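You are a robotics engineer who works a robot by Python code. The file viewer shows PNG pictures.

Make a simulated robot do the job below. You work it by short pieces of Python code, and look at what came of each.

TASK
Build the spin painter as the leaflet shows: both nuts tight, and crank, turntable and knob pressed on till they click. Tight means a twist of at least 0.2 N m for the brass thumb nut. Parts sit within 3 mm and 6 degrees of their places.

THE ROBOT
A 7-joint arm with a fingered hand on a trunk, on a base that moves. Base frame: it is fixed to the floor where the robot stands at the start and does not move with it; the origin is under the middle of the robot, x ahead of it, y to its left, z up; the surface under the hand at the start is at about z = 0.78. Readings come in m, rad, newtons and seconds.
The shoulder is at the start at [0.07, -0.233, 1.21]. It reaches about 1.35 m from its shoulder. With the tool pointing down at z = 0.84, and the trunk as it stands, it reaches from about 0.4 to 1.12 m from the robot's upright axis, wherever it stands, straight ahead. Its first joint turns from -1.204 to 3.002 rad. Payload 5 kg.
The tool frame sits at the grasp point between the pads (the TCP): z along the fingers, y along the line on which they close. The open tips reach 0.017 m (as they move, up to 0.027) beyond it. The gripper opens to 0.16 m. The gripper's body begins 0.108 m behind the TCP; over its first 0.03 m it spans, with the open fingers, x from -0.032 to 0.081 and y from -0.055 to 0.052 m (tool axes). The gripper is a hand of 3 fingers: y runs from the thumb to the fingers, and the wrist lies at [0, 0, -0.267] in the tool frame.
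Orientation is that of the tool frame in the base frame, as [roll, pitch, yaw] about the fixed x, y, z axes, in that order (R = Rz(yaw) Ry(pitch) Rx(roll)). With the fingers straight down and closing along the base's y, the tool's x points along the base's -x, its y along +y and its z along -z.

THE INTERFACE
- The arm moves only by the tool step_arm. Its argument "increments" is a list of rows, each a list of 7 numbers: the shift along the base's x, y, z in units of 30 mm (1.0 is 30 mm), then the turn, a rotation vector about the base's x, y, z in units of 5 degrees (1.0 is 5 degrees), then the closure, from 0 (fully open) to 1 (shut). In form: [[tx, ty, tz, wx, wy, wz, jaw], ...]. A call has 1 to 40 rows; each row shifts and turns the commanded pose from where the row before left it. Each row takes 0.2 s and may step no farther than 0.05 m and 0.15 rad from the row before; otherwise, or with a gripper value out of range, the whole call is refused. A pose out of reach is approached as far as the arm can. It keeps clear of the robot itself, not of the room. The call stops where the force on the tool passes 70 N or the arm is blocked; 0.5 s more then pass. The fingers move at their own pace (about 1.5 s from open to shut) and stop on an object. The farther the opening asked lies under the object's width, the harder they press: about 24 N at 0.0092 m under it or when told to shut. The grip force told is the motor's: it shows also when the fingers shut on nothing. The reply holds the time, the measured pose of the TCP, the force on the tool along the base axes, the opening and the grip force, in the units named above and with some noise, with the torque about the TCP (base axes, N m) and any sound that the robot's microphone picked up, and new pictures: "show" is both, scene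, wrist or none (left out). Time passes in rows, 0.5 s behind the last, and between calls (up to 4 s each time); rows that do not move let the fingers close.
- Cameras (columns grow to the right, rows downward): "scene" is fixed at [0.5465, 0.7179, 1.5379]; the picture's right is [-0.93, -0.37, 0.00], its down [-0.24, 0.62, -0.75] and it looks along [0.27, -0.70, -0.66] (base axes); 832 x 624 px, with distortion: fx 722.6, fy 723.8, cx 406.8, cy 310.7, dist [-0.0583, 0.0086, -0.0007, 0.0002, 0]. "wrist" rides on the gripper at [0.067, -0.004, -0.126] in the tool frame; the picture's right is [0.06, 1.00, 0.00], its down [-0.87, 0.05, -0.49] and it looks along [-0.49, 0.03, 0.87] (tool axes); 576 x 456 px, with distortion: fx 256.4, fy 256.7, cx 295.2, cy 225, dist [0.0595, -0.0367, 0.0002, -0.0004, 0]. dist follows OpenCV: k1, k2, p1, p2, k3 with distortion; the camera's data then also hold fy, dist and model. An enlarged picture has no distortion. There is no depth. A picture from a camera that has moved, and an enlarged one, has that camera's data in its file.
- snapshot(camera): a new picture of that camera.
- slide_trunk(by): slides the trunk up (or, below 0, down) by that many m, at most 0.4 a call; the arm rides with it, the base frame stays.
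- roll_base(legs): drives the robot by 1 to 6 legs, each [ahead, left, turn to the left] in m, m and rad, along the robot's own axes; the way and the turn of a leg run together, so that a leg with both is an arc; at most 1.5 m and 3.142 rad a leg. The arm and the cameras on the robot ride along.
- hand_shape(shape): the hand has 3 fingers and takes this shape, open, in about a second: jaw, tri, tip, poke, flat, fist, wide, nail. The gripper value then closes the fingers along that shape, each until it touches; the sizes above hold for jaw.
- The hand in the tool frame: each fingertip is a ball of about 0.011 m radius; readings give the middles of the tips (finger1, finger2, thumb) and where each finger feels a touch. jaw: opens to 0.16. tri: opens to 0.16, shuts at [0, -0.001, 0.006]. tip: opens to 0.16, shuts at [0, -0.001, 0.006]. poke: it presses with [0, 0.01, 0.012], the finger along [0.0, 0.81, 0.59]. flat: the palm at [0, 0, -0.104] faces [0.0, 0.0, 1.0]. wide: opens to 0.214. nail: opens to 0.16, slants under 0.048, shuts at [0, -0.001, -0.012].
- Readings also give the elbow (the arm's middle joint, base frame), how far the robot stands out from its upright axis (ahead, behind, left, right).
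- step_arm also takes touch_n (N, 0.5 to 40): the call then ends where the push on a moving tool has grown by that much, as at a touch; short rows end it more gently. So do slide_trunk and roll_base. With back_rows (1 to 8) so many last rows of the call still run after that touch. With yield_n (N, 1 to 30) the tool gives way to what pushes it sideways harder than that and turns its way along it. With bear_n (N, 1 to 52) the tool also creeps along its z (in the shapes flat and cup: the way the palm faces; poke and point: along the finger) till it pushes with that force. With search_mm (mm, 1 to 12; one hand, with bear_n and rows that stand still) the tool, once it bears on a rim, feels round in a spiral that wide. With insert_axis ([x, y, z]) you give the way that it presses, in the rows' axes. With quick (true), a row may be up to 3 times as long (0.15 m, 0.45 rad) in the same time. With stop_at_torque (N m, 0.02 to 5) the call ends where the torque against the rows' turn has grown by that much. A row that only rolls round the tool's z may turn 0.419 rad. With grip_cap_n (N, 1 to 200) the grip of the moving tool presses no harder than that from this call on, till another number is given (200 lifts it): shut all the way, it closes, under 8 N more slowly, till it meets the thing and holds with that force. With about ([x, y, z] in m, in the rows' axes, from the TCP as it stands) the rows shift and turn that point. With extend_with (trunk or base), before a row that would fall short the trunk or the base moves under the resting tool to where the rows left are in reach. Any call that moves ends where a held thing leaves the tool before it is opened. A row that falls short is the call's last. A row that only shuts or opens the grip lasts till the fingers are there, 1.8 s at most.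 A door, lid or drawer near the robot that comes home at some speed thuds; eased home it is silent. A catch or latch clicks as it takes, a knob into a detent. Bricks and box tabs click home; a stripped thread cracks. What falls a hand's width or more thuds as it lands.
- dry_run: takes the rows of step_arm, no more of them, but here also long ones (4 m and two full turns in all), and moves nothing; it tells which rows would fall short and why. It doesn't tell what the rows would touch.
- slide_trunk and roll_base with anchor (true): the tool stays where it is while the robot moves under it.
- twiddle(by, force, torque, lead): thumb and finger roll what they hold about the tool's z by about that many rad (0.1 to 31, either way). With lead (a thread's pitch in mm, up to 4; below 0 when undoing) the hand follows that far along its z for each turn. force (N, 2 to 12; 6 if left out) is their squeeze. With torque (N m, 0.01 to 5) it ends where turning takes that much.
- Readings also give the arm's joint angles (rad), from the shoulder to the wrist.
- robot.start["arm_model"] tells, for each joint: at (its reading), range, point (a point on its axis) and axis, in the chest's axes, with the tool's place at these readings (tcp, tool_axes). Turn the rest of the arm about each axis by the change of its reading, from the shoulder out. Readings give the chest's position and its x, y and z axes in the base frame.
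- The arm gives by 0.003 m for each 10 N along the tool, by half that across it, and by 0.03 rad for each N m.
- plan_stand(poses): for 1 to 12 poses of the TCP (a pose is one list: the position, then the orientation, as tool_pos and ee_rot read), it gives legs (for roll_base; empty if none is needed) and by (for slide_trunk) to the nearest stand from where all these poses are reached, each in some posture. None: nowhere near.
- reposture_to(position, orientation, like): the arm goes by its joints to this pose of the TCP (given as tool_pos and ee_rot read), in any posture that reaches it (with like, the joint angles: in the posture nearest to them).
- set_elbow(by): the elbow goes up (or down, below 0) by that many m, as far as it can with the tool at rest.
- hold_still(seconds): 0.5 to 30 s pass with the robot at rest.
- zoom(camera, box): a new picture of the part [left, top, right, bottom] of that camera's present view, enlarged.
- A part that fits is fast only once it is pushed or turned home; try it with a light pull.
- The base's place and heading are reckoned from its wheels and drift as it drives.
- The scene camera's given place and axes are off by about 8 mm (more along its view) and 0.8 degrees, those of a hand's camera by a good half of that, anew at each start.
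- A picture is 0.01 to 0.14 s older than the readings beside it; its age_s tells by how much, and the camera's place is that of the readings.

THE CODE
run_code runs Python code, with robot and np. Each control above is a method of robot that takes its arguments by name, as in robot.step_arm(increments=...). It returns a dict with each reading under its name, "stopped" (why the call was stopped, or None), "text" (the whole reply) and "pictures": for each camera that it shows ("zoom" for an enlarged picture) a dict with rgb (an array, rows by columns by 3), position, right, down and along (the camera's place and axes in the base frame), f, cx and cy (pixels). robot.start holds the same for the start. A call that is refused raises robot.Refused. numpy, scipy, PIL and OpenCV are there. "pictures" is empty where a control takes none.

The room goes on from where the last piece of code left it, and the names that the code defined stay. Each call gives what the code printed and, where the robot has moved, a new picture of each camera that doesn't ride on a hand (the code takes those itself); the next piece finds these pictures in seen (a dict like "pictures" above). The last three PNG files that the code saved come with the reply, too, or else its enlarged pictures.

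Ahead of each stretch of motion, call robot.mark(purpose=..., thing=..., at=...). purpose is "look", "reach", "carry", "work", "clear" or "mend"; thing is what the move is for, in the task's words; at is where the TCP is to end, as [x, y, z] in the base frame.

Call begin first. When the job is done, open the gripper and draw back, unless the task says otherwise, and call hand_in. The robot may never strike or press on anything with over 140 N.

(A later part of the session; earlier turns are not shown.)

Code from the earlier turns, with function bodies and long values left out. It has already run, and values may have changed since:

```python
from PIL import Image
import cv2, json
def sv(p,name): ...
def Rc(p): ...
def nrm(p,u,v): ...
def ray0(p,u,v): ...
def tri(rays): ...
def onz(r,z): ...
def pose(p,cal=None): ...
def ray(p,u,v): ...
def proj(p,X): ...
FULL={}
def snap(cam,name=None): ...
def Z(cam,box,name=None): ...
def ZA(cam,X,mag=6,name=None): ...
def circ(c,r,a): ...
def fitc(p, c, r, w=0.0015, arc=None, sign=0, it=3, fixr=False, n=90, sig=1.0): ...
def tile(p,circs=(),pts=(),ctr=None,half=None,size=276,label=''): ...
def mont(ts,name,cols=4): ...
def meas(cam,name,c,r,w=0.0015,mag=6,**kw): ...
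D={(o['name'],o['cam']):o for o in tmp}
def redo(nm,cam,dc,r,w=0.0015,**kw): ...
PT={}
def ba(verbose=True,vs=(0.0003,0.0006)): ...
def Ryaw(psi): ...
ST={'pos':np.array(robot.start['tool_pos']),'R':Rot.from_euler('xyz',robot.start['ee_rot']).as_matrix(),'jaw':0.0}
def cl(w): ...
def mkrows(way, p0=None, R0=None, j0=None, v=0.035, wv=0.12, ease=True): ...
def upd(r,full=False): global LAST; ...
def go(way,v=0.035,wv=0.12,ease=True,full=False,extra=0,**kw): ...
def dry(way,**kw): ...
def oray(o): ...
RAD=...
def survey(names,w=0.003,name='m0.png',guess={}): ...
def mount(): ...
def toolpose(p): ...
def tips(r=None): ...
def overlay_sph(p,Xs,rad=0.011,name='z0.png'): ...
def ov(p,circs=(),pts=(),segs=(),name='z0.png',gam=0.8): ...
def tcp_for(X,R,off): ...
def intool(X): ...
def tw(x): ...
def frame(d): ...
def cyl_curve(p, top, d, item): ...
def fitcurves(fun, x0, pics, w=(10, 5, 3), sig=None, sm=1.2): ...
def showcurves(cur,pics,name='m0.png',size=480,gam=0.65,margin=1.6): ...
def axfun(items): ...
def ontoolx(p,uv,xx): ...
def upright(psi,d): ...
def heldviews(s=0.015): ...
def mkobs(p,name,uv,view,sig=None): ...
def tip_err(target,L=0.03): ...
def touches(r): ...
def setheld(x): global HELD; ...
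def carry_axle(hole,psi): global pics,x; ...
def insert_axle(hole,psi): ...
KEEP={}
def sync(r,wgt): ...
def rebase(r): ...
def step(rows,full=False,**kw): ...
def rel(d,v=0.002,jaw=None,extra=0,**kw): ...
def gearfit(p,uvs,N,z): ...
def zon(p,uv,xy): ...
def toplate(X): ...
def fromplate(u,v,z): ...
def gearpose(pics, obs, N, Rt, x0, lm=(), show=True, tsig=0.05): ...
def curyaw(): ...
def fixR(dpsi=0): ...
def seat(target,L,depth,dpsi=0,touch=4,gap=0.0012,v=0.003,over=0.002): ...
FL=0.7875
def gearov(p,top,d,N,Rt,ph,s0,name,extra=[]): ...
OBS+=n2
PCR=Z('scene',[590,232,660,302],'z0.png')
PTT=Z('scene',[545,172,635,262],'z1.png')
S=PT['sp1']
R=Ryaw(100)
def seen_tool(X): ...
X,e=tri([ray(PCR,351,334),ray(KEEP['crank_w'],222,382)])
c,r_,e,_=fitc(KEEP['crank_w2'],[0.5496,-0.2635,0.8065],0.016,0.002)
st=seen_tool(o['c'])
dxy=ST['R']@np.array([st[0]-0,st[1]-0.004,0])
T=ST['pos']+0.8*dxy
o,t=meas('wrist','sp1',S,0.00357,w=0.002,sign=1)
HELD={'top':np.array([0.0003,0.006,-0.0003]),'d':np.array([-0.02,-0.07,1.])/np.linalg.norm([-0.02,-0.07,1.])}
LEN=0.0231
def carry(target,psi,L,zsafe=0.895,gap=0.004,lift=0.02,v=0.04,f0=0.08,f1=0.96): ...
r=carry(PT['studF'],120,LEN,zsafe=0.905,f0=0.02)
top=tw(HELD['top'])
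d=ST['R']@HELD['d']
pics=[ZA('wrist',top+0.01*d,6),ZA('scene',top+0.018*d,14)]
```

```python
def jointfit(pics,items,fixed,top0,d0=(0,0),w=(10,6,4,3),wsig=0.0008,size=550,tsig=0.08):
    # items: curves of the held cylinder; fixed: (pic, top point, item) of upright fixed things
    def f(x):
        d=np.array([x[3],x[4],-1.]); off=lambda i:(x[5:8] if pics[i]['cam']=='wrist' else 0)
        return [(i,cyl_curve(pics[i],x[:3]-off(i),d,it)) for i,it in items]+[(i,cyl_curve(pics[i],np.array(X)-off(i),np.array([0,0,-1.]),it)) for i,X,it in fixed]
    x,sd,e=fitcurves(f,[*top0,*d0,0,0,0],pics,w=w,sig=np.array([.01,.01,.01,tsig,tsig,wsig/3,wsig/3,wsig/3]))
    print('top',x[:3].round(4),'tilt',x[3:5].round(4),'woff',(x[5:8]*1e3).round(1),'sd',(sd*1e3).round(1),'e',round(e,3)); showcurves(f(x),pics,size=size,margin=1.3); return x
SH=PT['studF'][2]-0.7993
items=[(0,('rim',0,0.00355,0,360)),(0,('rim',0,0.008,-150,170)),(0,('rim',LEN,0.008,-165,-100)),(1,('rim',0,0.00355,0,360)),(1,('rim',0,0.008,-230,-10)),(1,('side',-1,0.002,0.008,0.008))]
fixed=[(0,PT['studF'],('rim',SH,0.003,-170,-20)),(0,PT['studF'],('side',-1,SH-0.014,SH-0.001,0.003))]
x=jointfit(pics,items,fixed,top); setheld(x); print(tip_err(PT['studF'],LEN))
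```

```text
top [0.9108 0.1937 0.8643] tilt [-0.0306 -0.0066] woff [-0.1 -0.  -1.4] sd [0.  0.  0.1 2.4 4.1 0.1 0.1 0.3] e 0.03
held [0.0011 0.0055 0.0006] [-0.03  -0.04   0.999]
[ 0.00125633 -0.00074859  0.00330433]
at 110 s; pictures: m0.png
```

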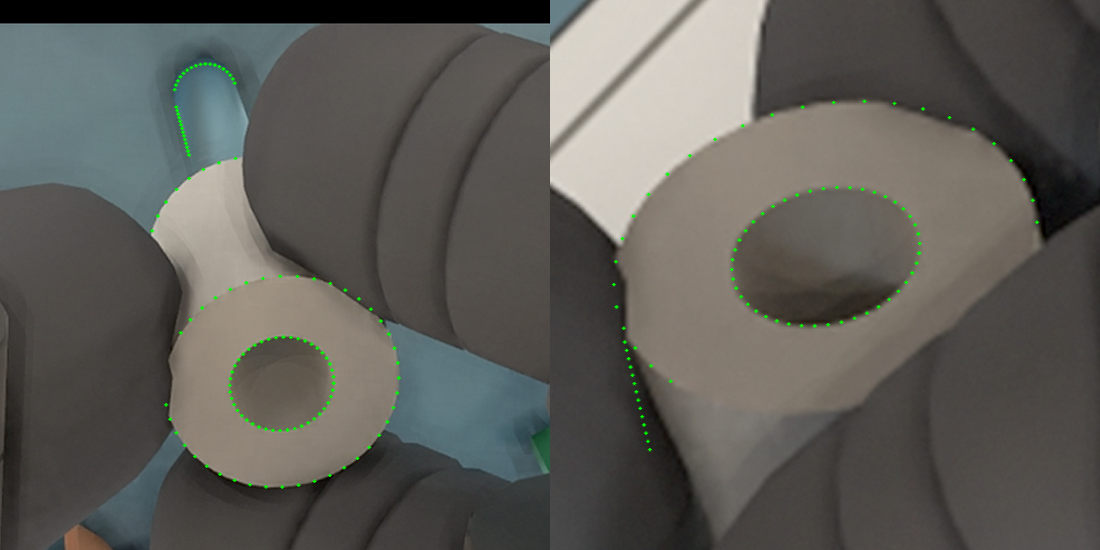

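```python
items=items[:5]
def refit(mags=(6,14),ss=(0.01,0.012),**kw):
    global pics,x
    top=tw(HELD['top']); d=ST['R']@HELD['d']
    pics=[ZA('wrist',top+ss[0]*d,mags[0]),ZA('scene',top+ss[1]*d,mags[1])]
    x=jointfit(pics,items,fixed,top,d0=d[:2]/-d[2],**kw); setheld(x)
def align(target,L,gap=0.0012,dpsi=0):
    R=fixR(dpsi); T=tcp_for(np.array(target)+[0,0,gap],R,HELD['top']+L*HELD['d'])
    return go([(T,R)],v=0.002,wv=0.03,extra=1)
r=align(PT['studF'],LEN); refit(w=(14,7,4,3)); print(tip_err(PT['studF'],LEN))
```

```text
t 110.8 pos [0.9127 0.1988 0.8623] yaw/tilt [119.9    1.25  -2.29] F [-0.2, 0.5, -0.9] T [0.0, -0.04, -0.03] w 0.0015 g 5.7 stop None
   | touch: [[0.0072, 0.0077, 0.0065], [-0.006, 0.0073, 0.0053], [0.0027, -0.002, 0.0052]]
   | joints allow a turn about the tool's z of: [4.014, -2.443]
   err mm [1.9 2.2 0.8] mrad [6.  2.  1.1] est [0.913  0.1984 0.8625]
top [0.9084 0.1951 0.8619] tilt [-0.0027  0.0032] woff [ 0.2  0.1 -1.2] sd [0.  0.  0.1 2.6 4.3 0.1 0.1 0.3] e 0.029
held [0.0005 0.0056 0.0008] [-0.032 -0.039  0.999]
[-0.0004728   0.00083384  0.00086874]
at 111 s; pictures: scene, m0.png
```

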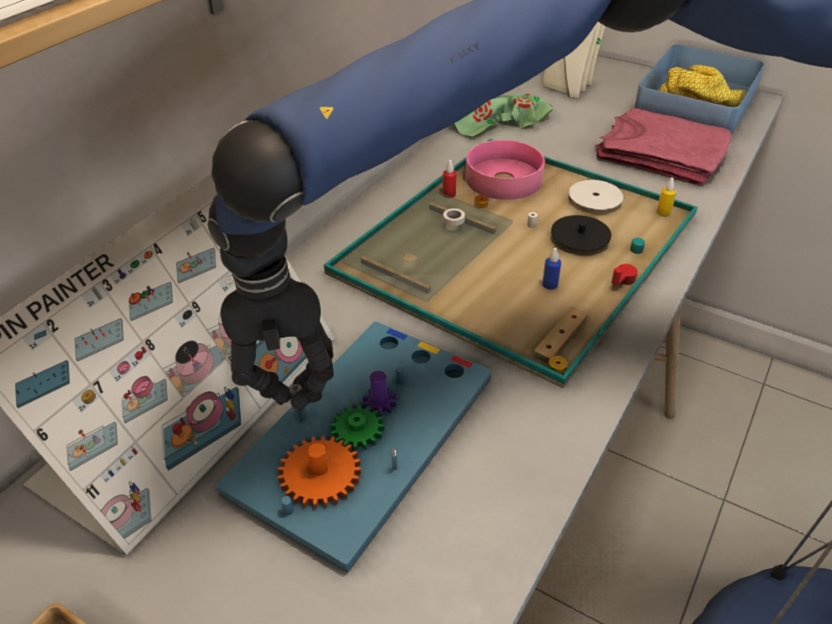

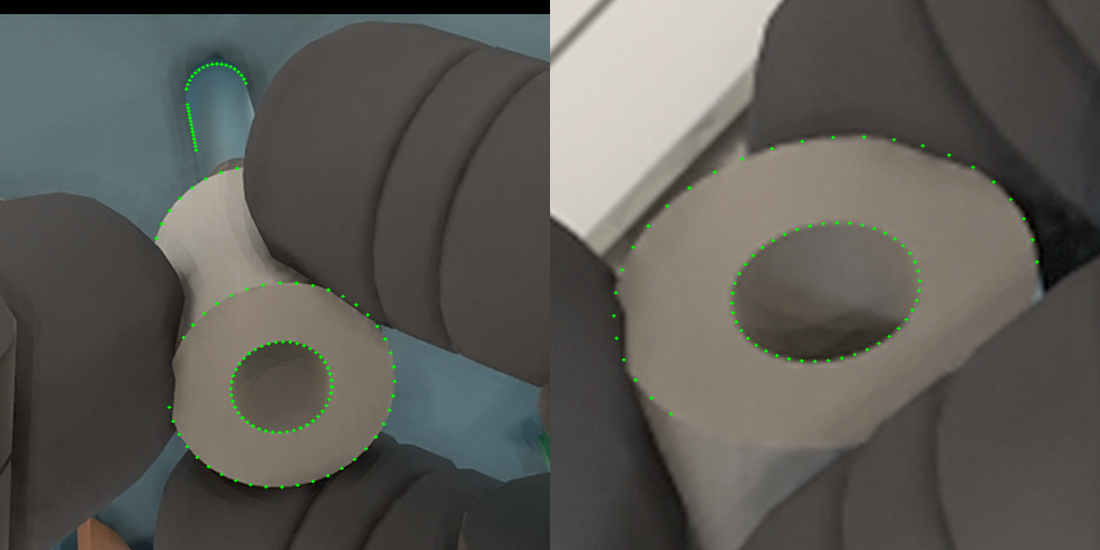

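```python
def descend(target,L,depth,k=0.85,touch=3,v=0.004,over=0.0015,slow=0.005):
    e=tip_err(target,L); p0=ST['pos']-k*np.array([e[0],e[1],0])
    r=go([(p0-[0,0,0.0003],None,None,0.0015),(p0-[0,0,e[2]+slow],None,None,0.0015),(p0-[0,0,e[2]+depth+over],None,None,v)],ease=False,touch_n=touch)
    print('tip',tip_err(target,L).round(4)); return r
r=descend(PT['studF'],LEN,SH,over=0.0)
b=np.r_[PT['studF'][:2],0.7993]
ov(ZA('scene',b+[0,0,0.02],12),[(b,0.008),(b+[0,0,LEN],0.008)],name='z1.png',gam=0.7); ov(ZA('wrist',b+[0,0,0.02],5),[(b,0.008),(b+[0,0,LEN],0.008)],name='z0.png',gam=0.7);
```

```text
t 113.9 pos [0.912  0.1982 0.8214] yaw/tilt [120.07   1.3   -2.41] F [1.1, -0.4, 0.4] T [-0.02, -0.02, -0.01] w 0.0008 g 5.8 stop None
   | touch: [[0.0088, 0.0081, 0.0055], [-0.0062, 0.0067, 0.0067], [0.0021, -0.0021, 0.0053]]
   | joints allow a turn about the tool's z of: [4.014, -2.269]
   err mm [0.9 2.  0.2] mrad [4.  2.9 4.1] est [0.9131 0.1978 0.8227]
tip [-0.0004  0.0003 -0.0389]
at 114 s; pictures: scene, z1.png, z0.png
```

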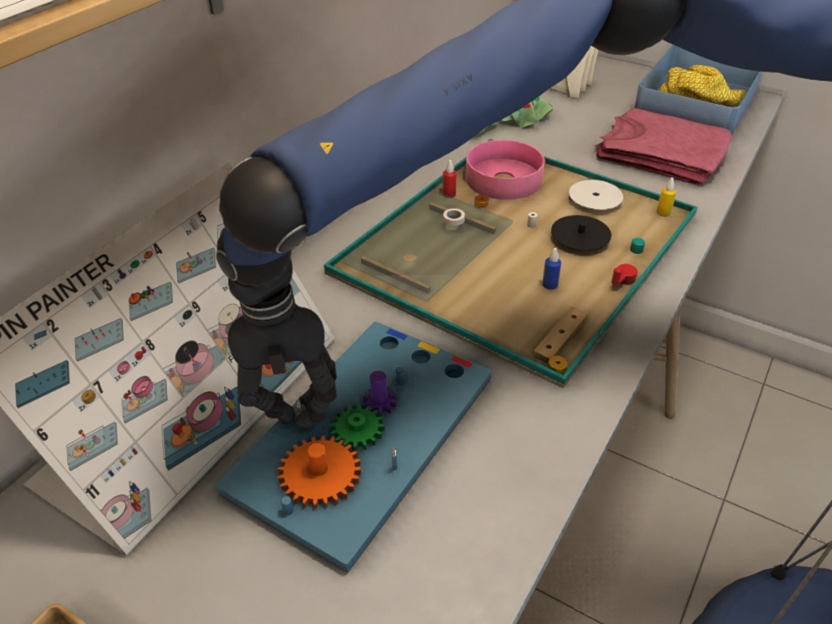

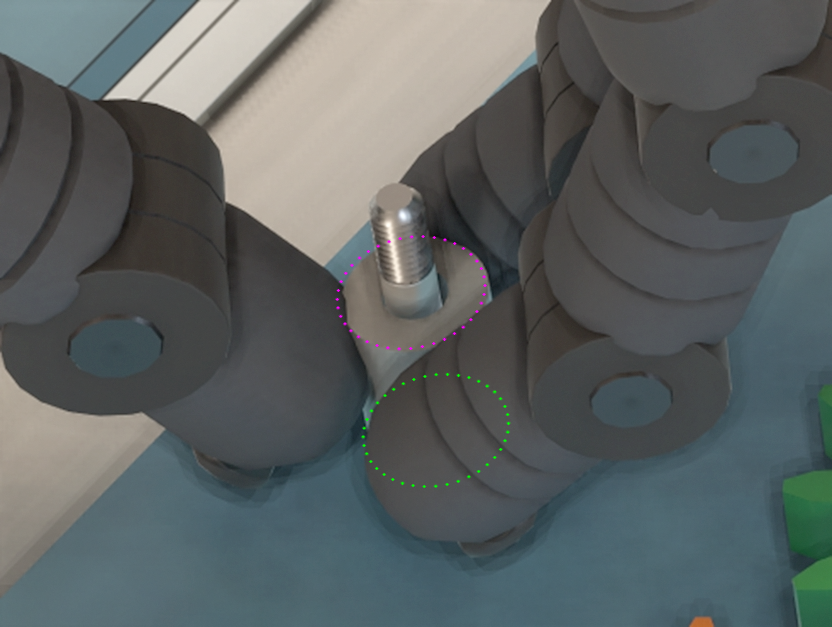

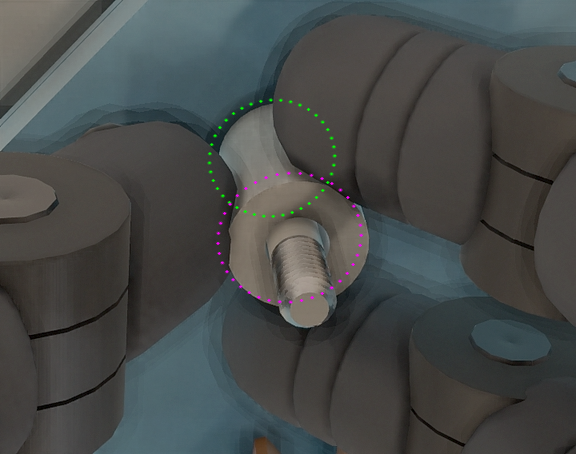

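```python
snap('scene')
PCV=Z('scene',[328,190,520,304]); 
def enh(p,name,lo=None):
    im=p['rgb'].astype(float); g=cv2.cvtColor(p['rgb'],cv2.COLOR_RGB2LAB); cla=cv2.createCLAHE(3.0,(4,4)); g[...,0]=cla.apply(g[...,0]); o=cv2.cvtColor(g,cv2.COLOR_LAB2RGB)
    if name: Image.fromarray(o).save(name)
    return o
enh(PCV,'z0.png'); enh(KEEP['covc_w'],'z1.png'); PBW=Z('scene',[440,130,560,220],'z2.png')
```

```text
at 114 s; pictures: z0.png, z1.png, z2.png
```

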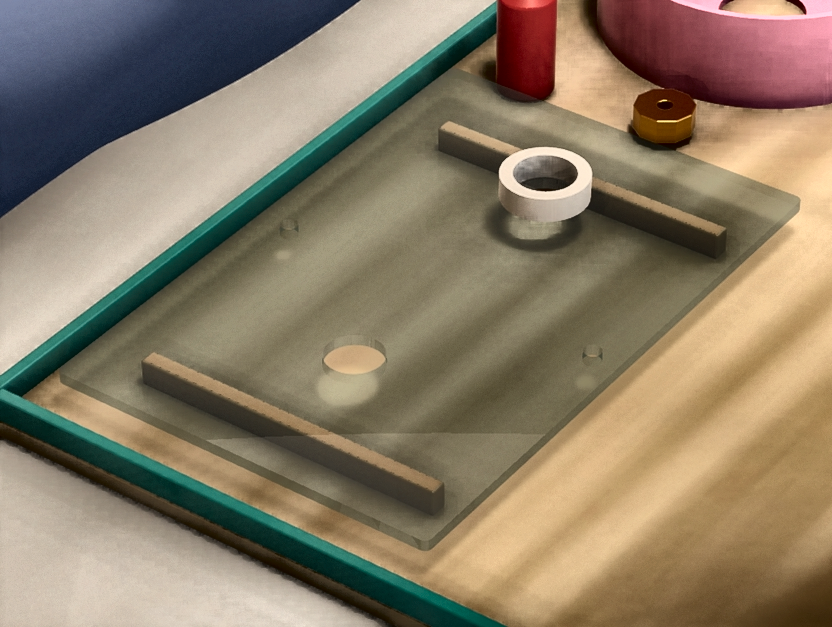

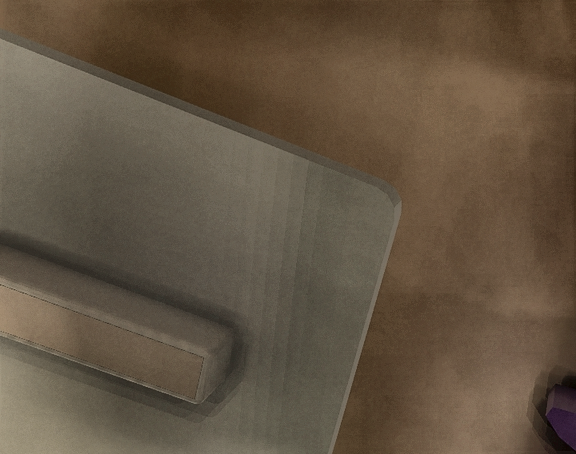

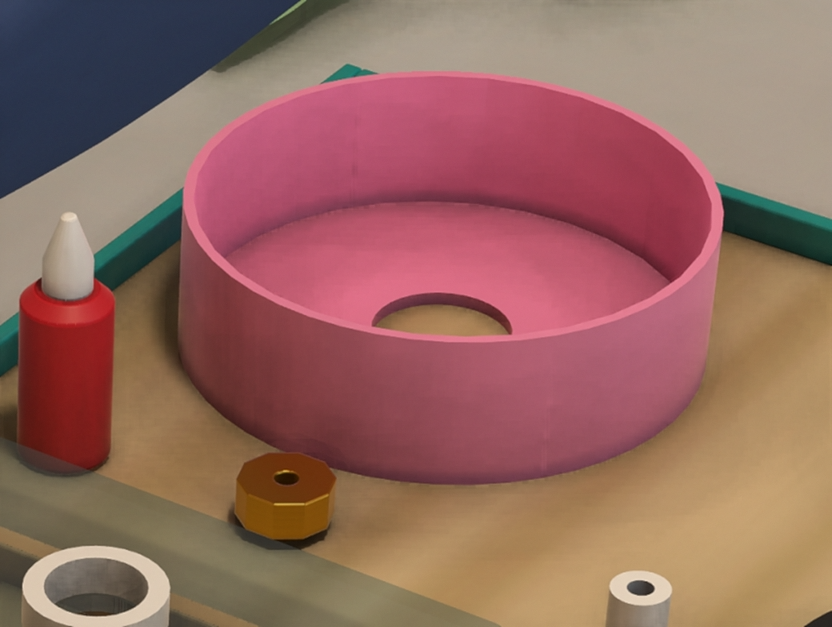

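```python
X,e=tri([ray(PCV,800,198),ray(KEEP['covc_w'],388,203)]); print('corner',X,e)
X,e=tri([ray(PCV,724,230),ray(KEEP['covc_w'],203,357)]); print('rail top corner',X,e)
print('ring foot',zon(PCV,(545,222),PT['ring'][:2]+0.019*np.array([-0.29,0.957])))
ZC=0.8035
for nm,uv in dict(c1=(802,198),c2=(426,543),c3=(58,374),c4=(457,66),hF=(289.5,224),hN=(592.5,351),hO=(354.5,354)).items(): print(nm,onz(ray(PCV,*uv),ZC).round(4))
c,r_,e,_=fitc(PBW,onz(ray(PBW,444,346),FL),0.075,0.005,arc=[(10,170)]); print('bowl base',c,r_,e); cs=[(c,r_)]; BOWL=c
z=zon(PBW,(452,203),c)[0]; c,r_,e,_=fitc(PBW,[c[0],c[1],z],r_,0.003,arc=[(185,355)]); print('bowl top',c,r_,e); cs.append((c,r_))
c,r_,e,_=fitc(PBW,onz(ray(PBW,62,450),FL),0.013,0.002,arc=[(30,170)],fixr=True); print('red',c,r_,e,zon(PBW,(68,215),c)); cs.append((c,r_)); RED=c
ov(PBW,cs,name='z0.png');
```

```text
corner [ 0.7616774  -0.34051994  0.8047555 ] [np.float64(0.0003124735061636491), np.float64(0.00031247350616380733)]
rail top corner [ 0.78700752 -0.31732137  0.79833267] [np.float64(0.0003463744394565209), np.float64(0.00034637443945672)]
ring foot (np.float64(0.8043), np.float64(0.0007))
c1 [ 0.761  -0.3425  0.8035]
c2 [ 0.833  -0.0857  0.8035]
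c3 [ 1.0005 -0.1321  0.8035]
c4 [ 0.9284 -0.3913  0.8035]
hF [ 0.9533 -0.2553  0.8035]
hN [ 0.8108 -0.2147  0.8035]
hO [ 0.8971 -0.1822  0.8035]
bowl base [ 0.81940911 -0.49889383  0.7875    ] 0.0748944104752357 6.617095199521611e-05
bowl top [ 0.819671  -0.5001863  0.8318   ] 0.07498319381347039 5.161030165904551e-05
red [ 0.9027279  -0.40827779  0.7875    ] 0.013 0.0001313150682221119 (np.float64(0.8615), np.float64(0.0))
at 114 s; pictures: z0.png
```

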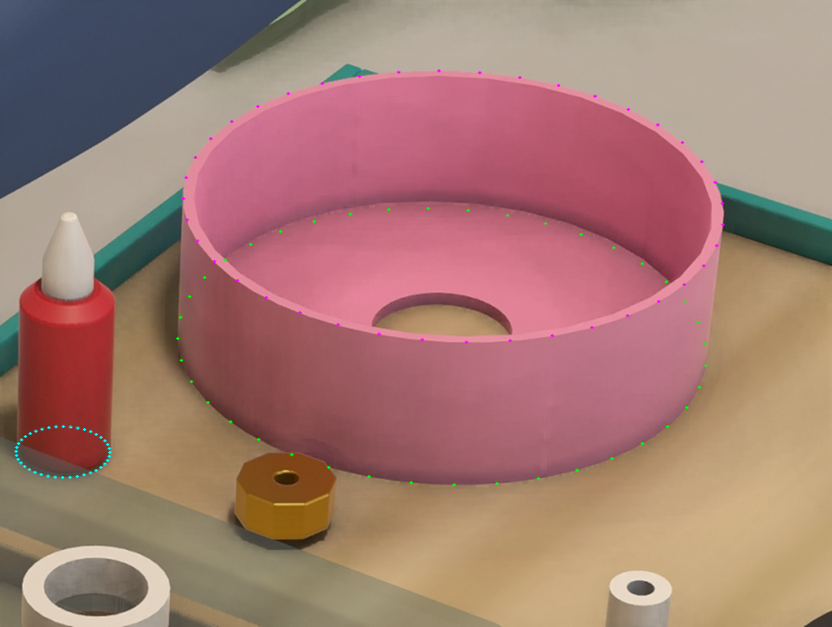

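```python
robot.mark(purpose='clear',thing='first spacer',at=(ST['pos']+[0,0,0.05]).tolist())
r=step([[0,0,0.0003/0.03,0,0,0,cl(0.024)],[0,0,0,0,0,0,cl(0.024)]])
S=PT['sp2']; R=Ryaw(80); T=tcp_for([S[0],S[1],0.8108],R,[0,0.005,0])
robot.mark(purpose='reach',thing='second spacer',at=T.tolist())
p0=ST['pos']
r=go([(p0+[0,0,0.045],None,None,0.02),(np.r_[(p0+0.08*(T-p0))[:2],0.892],None),(np.r_[(p0+0.95*(T-p0))[:2],0.88],R),(T+[0,0,0.045],R,None,0.025),(T+[0,0,0.021],R,None,0.018)],v=0.042,extra=1)
o,t=meas('wrist','sp2',S,0.00357,w=0.002,sign=1); print('seen - map',(o['c']-S).round(4))
print(seen_tool(o['c']).round(4),r['fingertips'])
ov(FULL['wrist'],[(o['c'],0.008)],name='w0.png',gam=0.8); KEEP['sp2view']=FULL['wrist']
KEEP['nut2_w']=ZA('wrist',PT['nut2'],6,'z0.png'); KEEP['paper_w']=Z('wrist',[330,0,576,190])
```

```text
t 115.3 pos [0.9119 0.1982 0.8216] yaw/tilt [120.05   1.29  -2.4 ] F [-0.2, 1.3, -0.9] T [-0.02, 0.01, -0.02] w 0.0241 g 0.0 stop None
   | joints allow a turn about the tool's z of: [4.014, -2.269]
   err mm [0.9 2.  0. ] mrad [4.3 2.8 3.9] est [0.9128 0.1979 0.8227]
t 120.4 pos [ 0.7356 -0.3598  0.8326] yaw/tilt [80.17  0.16 -0.3 ] F [0.1, -0.3, -0.1] T [-0.02, 0.06, -0.04] w 0.0241 g 0.2 stop None
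   | joints allow a turn about the tool's z of: [3.491, -2.618]
   err mm [2.2 3.9 1.1] mrad [-1.8  2.   6. ] est [ 0.7359 -0.3605  0.8321]
seen - map [-0.0009  0.001   0.    ]
[0.0011 0.0059 0.0221] [[0.0147, 0.022, 0.0059], [-0.0152, 0.0238, 0.0071], [-0.0002, -0.024, 0.0051]]
at 120 s; pictures: scene, w0.png, z0.png
```

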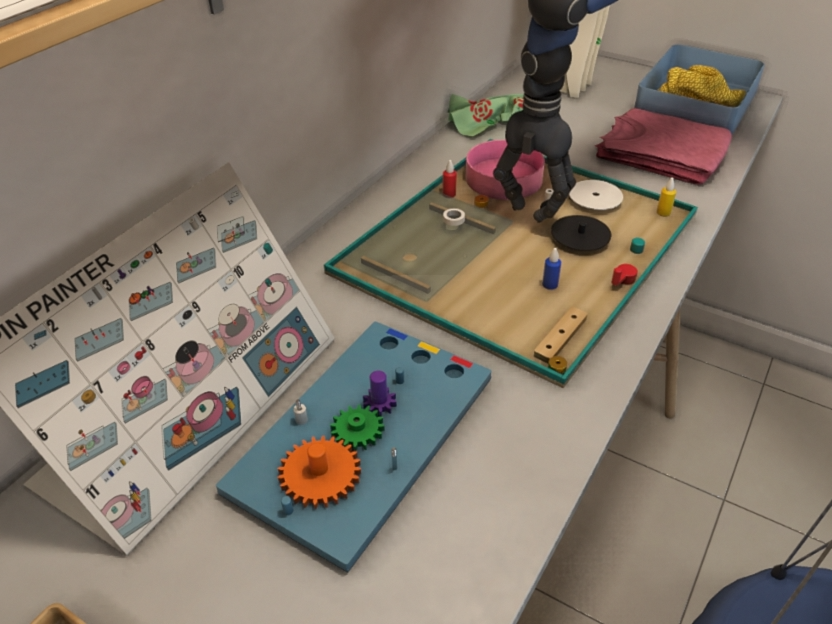

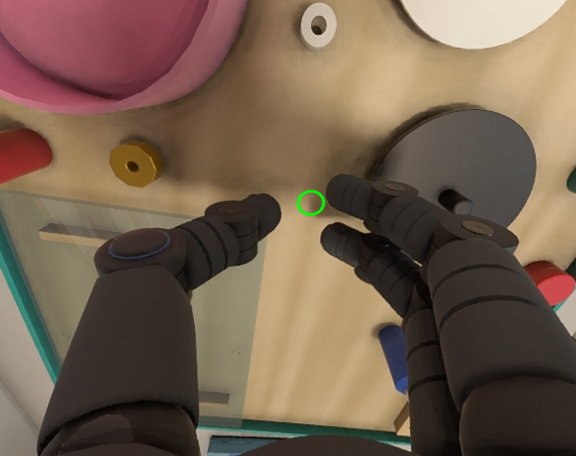

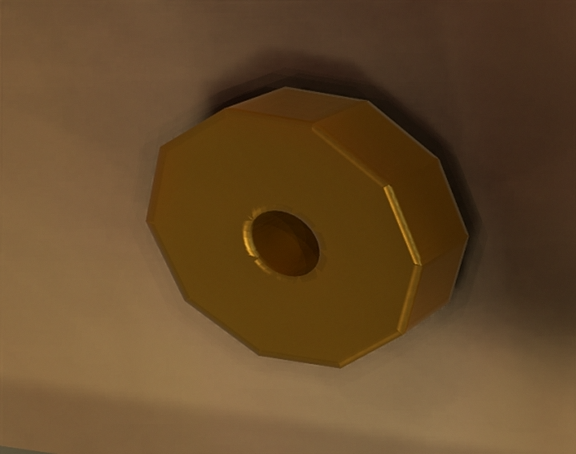

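```python
snap('scene')
o,t=meas('wrist','sp2b',onz(ray(FULL['wrist'],318.5,24),0.8106),0.00357,w=0.002,sign=1); print(o['c'],o['r'],o['e'])
o2,t2=meas('scene','sp2b',o['c'],0.00357,w=0.002,sign=1); print(o2['c'],o2['r'],o2['e'])
print(tri([oray(o),oray(o2)]))
ts=[t,t2]
for k in ('nut2',):
    oo,t=meas('wrist',k,PT[k],0.0033,w=0.0015,sign=1); print(k,(oo['c']-PT[k]).round(4)); ts.append(t)
for k in ('wr','wy','wb','ring','nut1','studN','studF'):
    oo,t=meas('scene',k,PT[k],RAD[k][0],w=0.001,sign=RAD[k][1] if k[0]!='s' else 0); print(k,(oo['c']-PT[k]).round(4)); ts.append(t)
mont(ts,'m0.png',5); Z('scene',[500,150,620,240],'z0.png');
```

```text
[ 0.71891036 -0.4472005   0.8106    ] 0.003606255320573037 4.028523155449187e-06
[ 0.7192922  -0.44803764  0.8106    ] 0.0034521616710561386 7.609637629202564e-05
(array([ 0.71905713, -0.44709049,  0.81121458]), [np.float64(9.18778420985632e-05), np.float64(9.187784209847776e-05)])
nut2 [0.0008 0.0013 0.    ]
wr [ 0.     -0.0001  0.    ]
wy [-0.  0.  0.]
wb [ 0.0001 -0.      0.    ]
ring [-0.      0.0001  0.    ]
nut1 [-0.0002  0.0011  0.    ]
studN [ 0.0001 -0.      0.    ]
studF [-0.  0.  0.]
at 120 s; pictures: m0.png, z0.png
```

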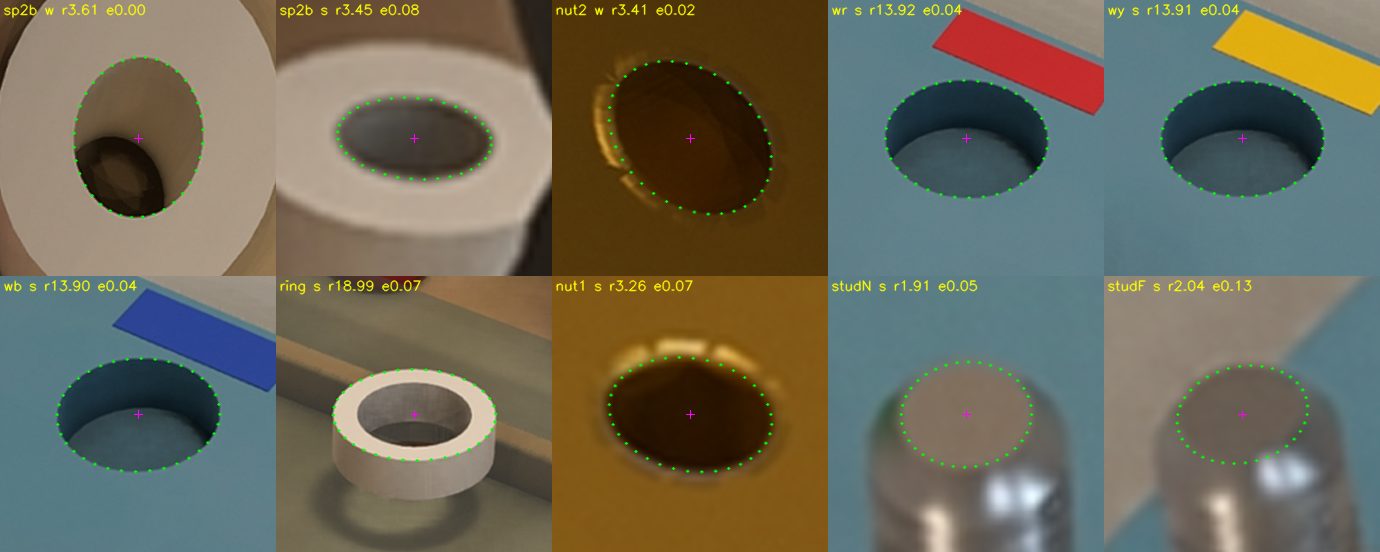

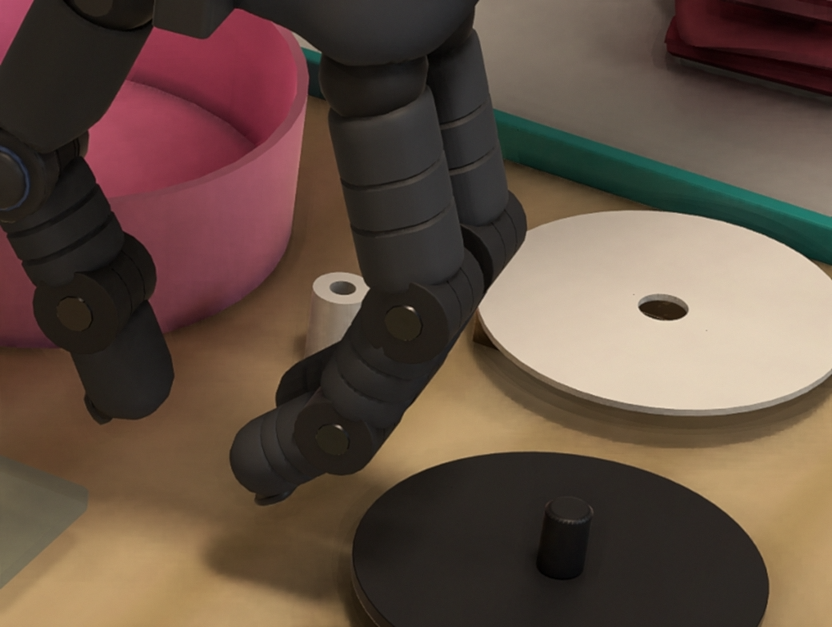

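```python
S=np.array([0.7191,-0.4476,0.8108]); PT['sp2b']=S
pw_=Z('wrist',[380,0,576,100])
for z in (0.799,0.801,0.803):
    cp_=onz(oray(D[('paper','scene')]),z); c,r_,e,_=fitc(pw_,cp_,0.05,0.004,arc=[(20,110)],sign=-1,fixr=True); print(z,cp_.round(4),c.round(4),e)
c,r_,e,_=fitc(PTT,onz(oray(D[('paper','scene')]),0.801),0.05,0.002,arc=[(170,370)],sign=-1); print(c,r_,e)
R=Ryaw(5); T=tcp_for([S[0],S[1],0.8108],R,[0,0.005,0])
dry([(ST['pos']+[0,-0.01,0.03],),(T+[0,0,0.05],R),(T,)])
```

```text
0.799 [ 0.6377 -0.4857  0.799 ] [ 0.6354 -0.4804  0.799 ] 9.342822624411676e-05
0.801 [ 0.6374 -0.4824  0.801 ] [ 0.6364 -0.4804  0.801 ] 3.827947450834798e-05
0.803 [ 0.6372 -0.4791  0.803 ] [ 0.6373 -0.4803  0.803 ] 2.0334222781061284e-05
[ 0.63738527 -0.48227909  0.801     ] 0.05002509915339696 4.595996729217858e-05
every row is in reach
fingertips at the last pose, as now bent (base frame): [[0.702, -0.433, 0.804], [0.731, -0.429, 0.804], [0.721, -0.477, 0.805]]
at 120 s; pictures: scene, 389_zoom.png
```

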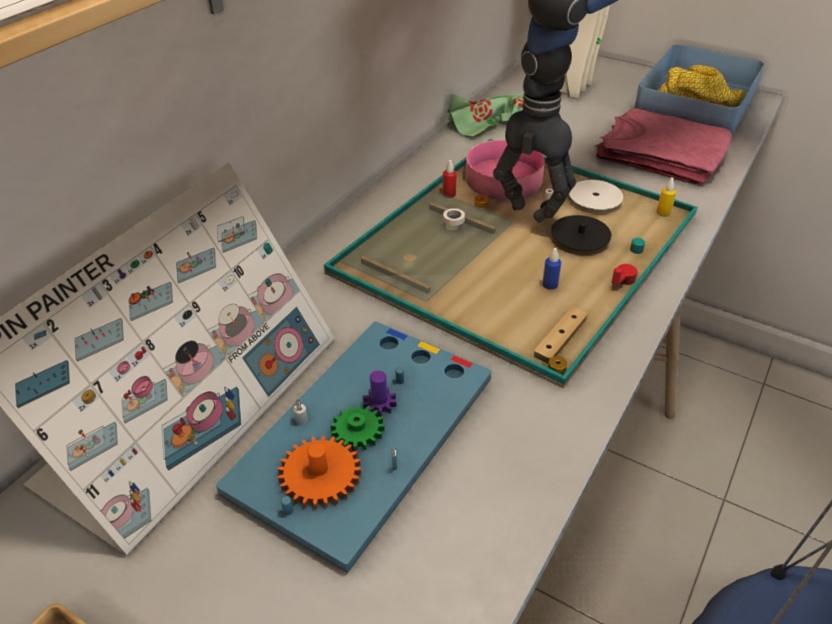

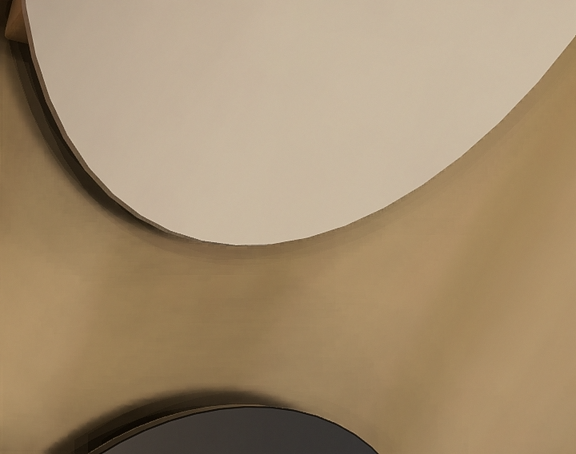

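```python
PAPER=np.array([0.6373,-0.4812,0.8018]); R=Ryaw(2); T=tcp_for([S[0],S[1],0.8108],R,[0,0.005,0])
robot.mark(purpose='reach',thing='second spacer',at=T.tolist())
p0=ST['pos']
r=go([(p0+[-0.002,-0.012,0.024],Ryaw(65)),(T+[0,0,0.046],R),(T+[0,0,0.021],R,None,0.014)],v=0.025,wv=0.13,extra=1)
o,t=meas('wrist','sp2b',S,0.00357,w=0.003,sign=1); print('seen - map',(o['c']-S).round(4),o['r'],o['e'])
print(seen_tool(o['c']).round(4),r['fingertips'])
ov(FULL['wrist'],[(o['c'],0.008)],name='w0.png',gam=0.8); KEEP['sp2bview']=FULL['wrist']
```

```text
t 123.7 pos [ 0.7176 -0.4539  0.8317] yaw/tilt [ 1.93 -0.01  0.09] F [0.9, 0.6, 0.0] T [0.0, 0.03, 0.0] w 0.0241 g 0.2 stop None
   | joints allow a turn about the tool's z of: [2.269, -3.84]
   err mm [0.2 1.7 0.8] mrad [3.4 0.3 3.6] est [ 0.7182 -0.4535  0.8317]
seen - map [-0.0007 -0.0005  0.    ] 0.003207288986168674 9.253778669809335e-05
[-0.001   0.0057  0.0209] [[0.0147, 0.022, 0.0059], [-0.0152, 0.0238, 0.0071], [-0.0002, -0.024, 0.0051]]
at 124 s; pictures: scene, w0.png
```

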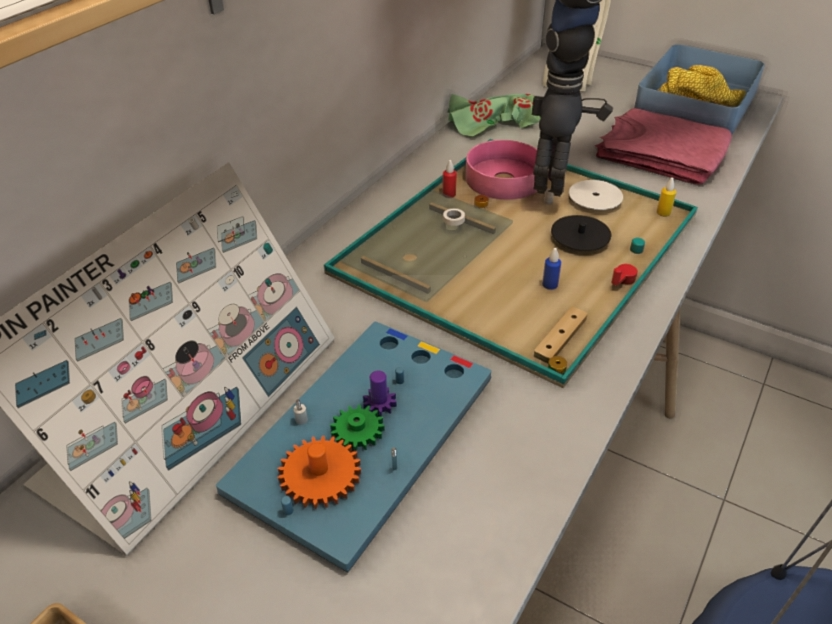

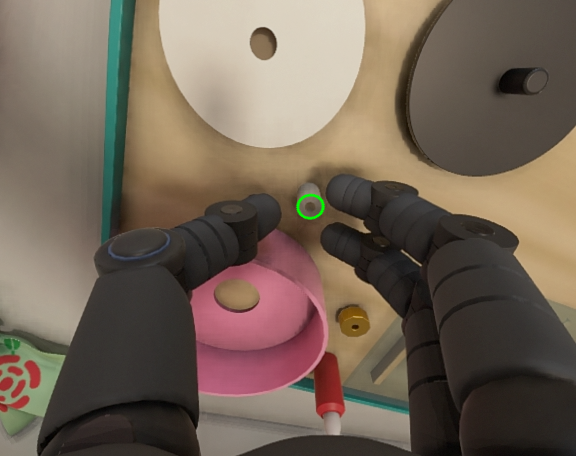

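```python
n2=survey(['paper','nut2'],w=0.002,guess={'paper':PAPER}); print([(o_['name'],o_['c'].round(4),round(o_['r'],4)) for o_ in n2]); OBS.append(n2[0])
KEEP['bowl_w']=Z('wrist',[170,215,350,400]); KEEP['red_w']=Z('wrist',[290,340,370,445])
st=seen_tool(o['c']); dxy=ST['R']@np.array([st[0]-0,st[1]-0.0055,0])
T=ST['pos']+0.6*dxy; T[2]=0.8108
r=go([(np.r_[T[:2],0.822],R),(T,R,None,0.005)],v=0.008,extra=1)
o,t=meas('wrist','sp2b',S,0.008,w=0.002,sign=-1); st=seen_tool(o['c']); print(st.round(4),o['r'],o['e'])
ov(ZA('wrist',S,4),[(o['c'],0.008)],name='z0.png',gam=0.7);
```

```text
[('paper', array([ 0.6374, -0.4811,  0.8018]), np.float64(0.0067)), ('nut2', array([ 0.8343, -0.3933,  0.8023]), np.float64(0.0034))]
t 125.2 pos [ 0.7201 -0.4542  0.8106] yaw/tilt [1.95 0.01 0.08] F [-0.1, -0.4, 0.3] T [0.0, -0.01, -0.01] w 0.0241 g 0.1 stop None
   | joints allow a turn about the tool's z of: [2.269, -3.84]
   err mm [2.2 1.8 0.6] mrad [3.6 0.9 3.2] est [ 0.7191 -0.4535  0.8107]
[ 0.0003  0.0047 -0.0002] 0.00808255124202163 7.153196087294339e-05
at 125 s; pictures: scene, m0.png, z0.png
```

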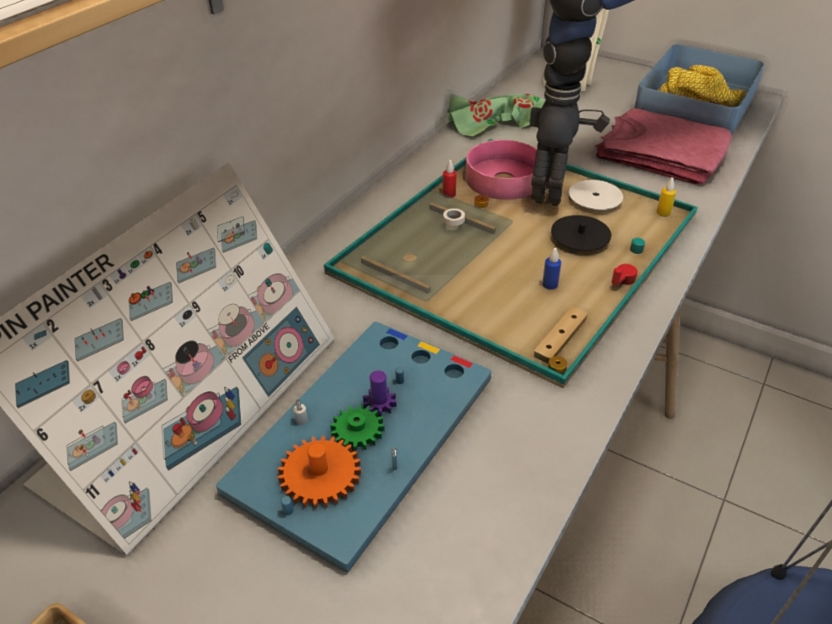

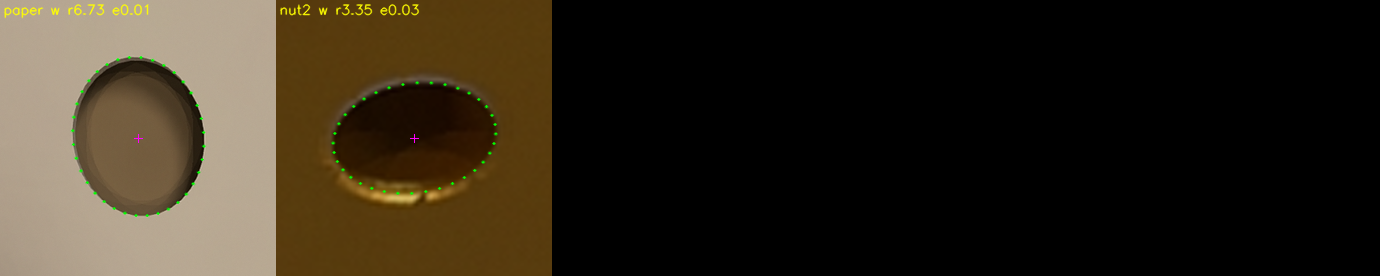

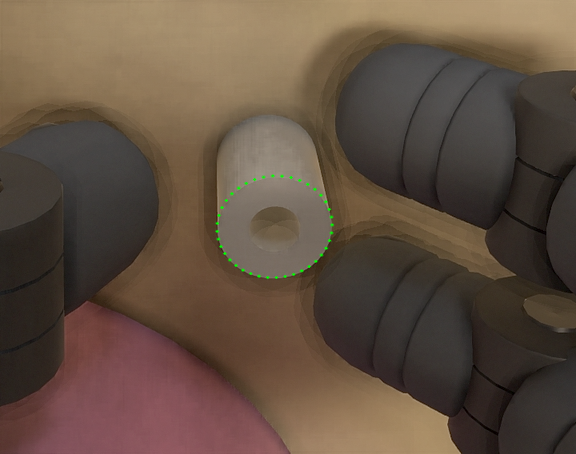

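```python
r=step([[0,-0.0005/0.03,0,0,0,0,cl(0.022)],[0,0,0,0,0,0,1.0],[0,0,0,0,0,0,1.0]],grip_cap_n=8); print(r['fingertips'])
if all(t is not None for t in touches(r)):
    HELD={'top':np.array([0.0003,0.0058,0.0]),'d':np.array([-0.01,-0.04,1.])/np.linalg.norm([-0.01,-0.04,1.])}; LEN=0.0231
    robot.mark(purpose='carry',thing='second spacer',at=[0.769,0.224,0.823])
    r=carry(PT['studN'],100,LEN,zsafe=0.905,f0=0.04,lift=0.03); print(r['fingertips'])
    items=[(0,('rim',0,0.00355,0,360)),(0,('rim',0,0.008,-150,170)),(0,('rim',LEN,0.008,-165,-100)),(1,('rim',0,0.00355,0,360)),(1,('rim',0,0.008,-230,-10))]
    fixed=[(0,PT['studN'],('rim',SH,0.003,-170,-20)),(0,PT['studN'],('side',-1,SH-0.012,SH-0.001,0.003))]
    refit(w=(20,10,6,4,3)); print(tip_err(PT['studN'],LEN))
```

```text
t 126.8 pos [ 0.7187 -0.4535  0.8113] yaw/tilt [ 2.01 -0.06  0.04] F [-0.4, -0.8, 0.7] T [0.02, 0.03, 0.01] w 0.0008 g 5.9 stop None
   | mean force: [0.19, -0.07, 0.63]
   | touch: [[0.0083, 0.0067, 0.0072], [-0.0064, 0.009, 0.0065], [0.0015, -0.0028, 0.0051]]
   | joints allow a turn about the tool's z of: [2.269, -3.84]
   err mm [1.  2.4 1. ] mrad [ 2.9 -0.2  4.3] est [ 0.7191 -0.4539  0.8108]
[[0.0156, 0.0124, 0.0069], [-0.0155, 0.011, 0.0063], [0.0006, -0.0123, 0.0053]]
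t 133.1 pos [0.7692 0.2246 0.8647] yaw/tilt [100.04   2.2   -0.9 ] F [-0.3, -0.5, 0.3] T [0.02, 0.02, -0.01] w 0.001 g 8.4 stop None
   | touch: [[0.0076, 0.0068, 0.0064], [-0.0068, 0.0088, 0.0066], [0.0019, -0.003, 0.005]]
   | joints allow a turn about the tool's z of: [3.316, -3.142]
   err mm [0.8 2.  0.8] mrad [0.3 3.4 4.3] est [0.7691 0.2247 0.8648]
[[0.0152, 0.0112, 0.0059], [-0.0147, 0.0098, 0.0058], [-0.0003, -0.012, 0.005]]
top [0.7637 0.2231 0.8637] tilt [-0.0162  0.0097] woff [ 0.1 -0.2 -0.8] sd [0.  0.  0.1 3.9 4.7 0.1 0.1 0.3] e 0.033
held [0.0006 0.0055 0.0013] [-0.02  -0.025  0.999]
[-0.00038061 -0.00018198  0.00265902]
at 133 s; pictures: scene, m0.png
```

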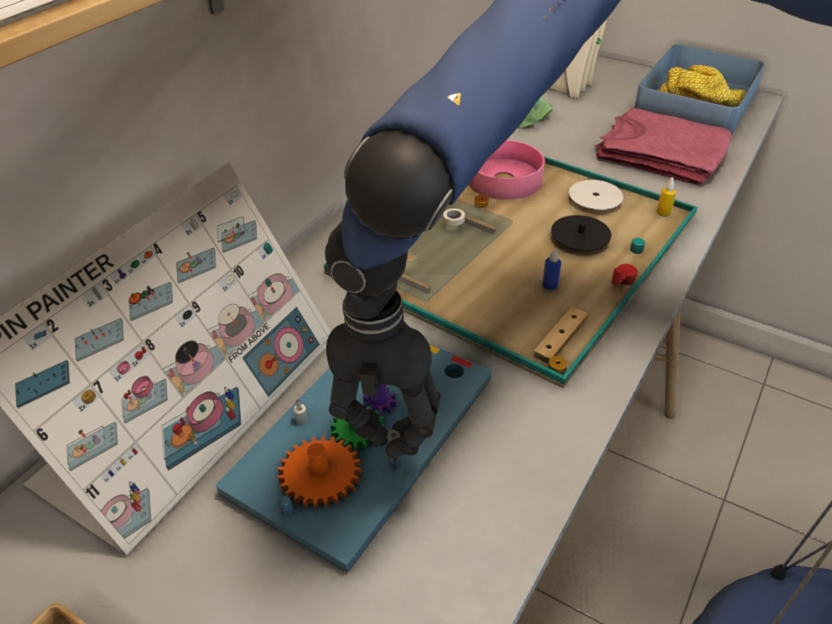

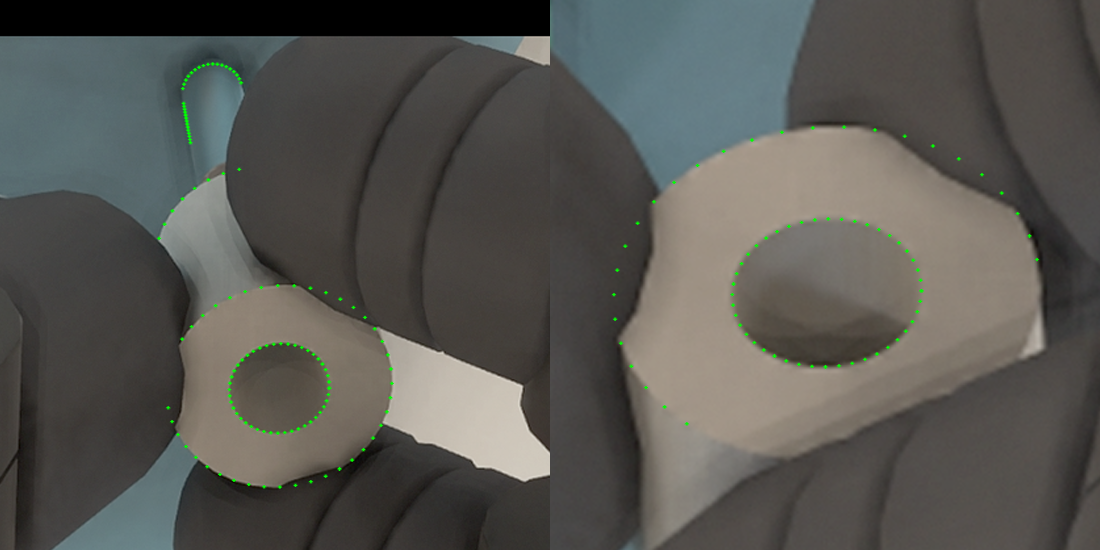

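```python
r=descend(PT['studN'],LEN,SH,k=0.7,over=0.0)
b=np.r_[PT['studN'][:2],0.7993]
ov(ZA('scene',b+[0,0,0.02],12),[(b,0.008),(b+[0,0,LEN],0.008)],name='z1.png',gam=0.7)
PCV2=Z('scene',[328,190,520,304]); enh(PCV2,'z0.png');
```

```text
t 135.4 pos [0.7684 0.2268 0.8499] yaw/tilt [100.13   2.16  -1.  ] F [1.7, -0.3, 1.2] T [-0.04, 0.02, 0.03] w 0.0012 g 8.4 stop stopped in row 9: the force on the tool changed by as much as was asked; the commanded pose now lies on the row's line, as far along as the tool got
   | touch: [[0.0075, 0.0073, 0.0052], [-0.0074, 0.008, 0.006], [0.0018, -0.002, 0.0053]]
   | joints allow a turn about the tool's z of: [3.316, -3.142]
   | stopped in row 9: the force on the tool changed by as much as was asked; the commanded pose now lies on the row's line, as far along as the tool got
tip [-0.001   0.0017 -0.0123]
at 135 s; pictures: scene, z1.png, z0.png
```

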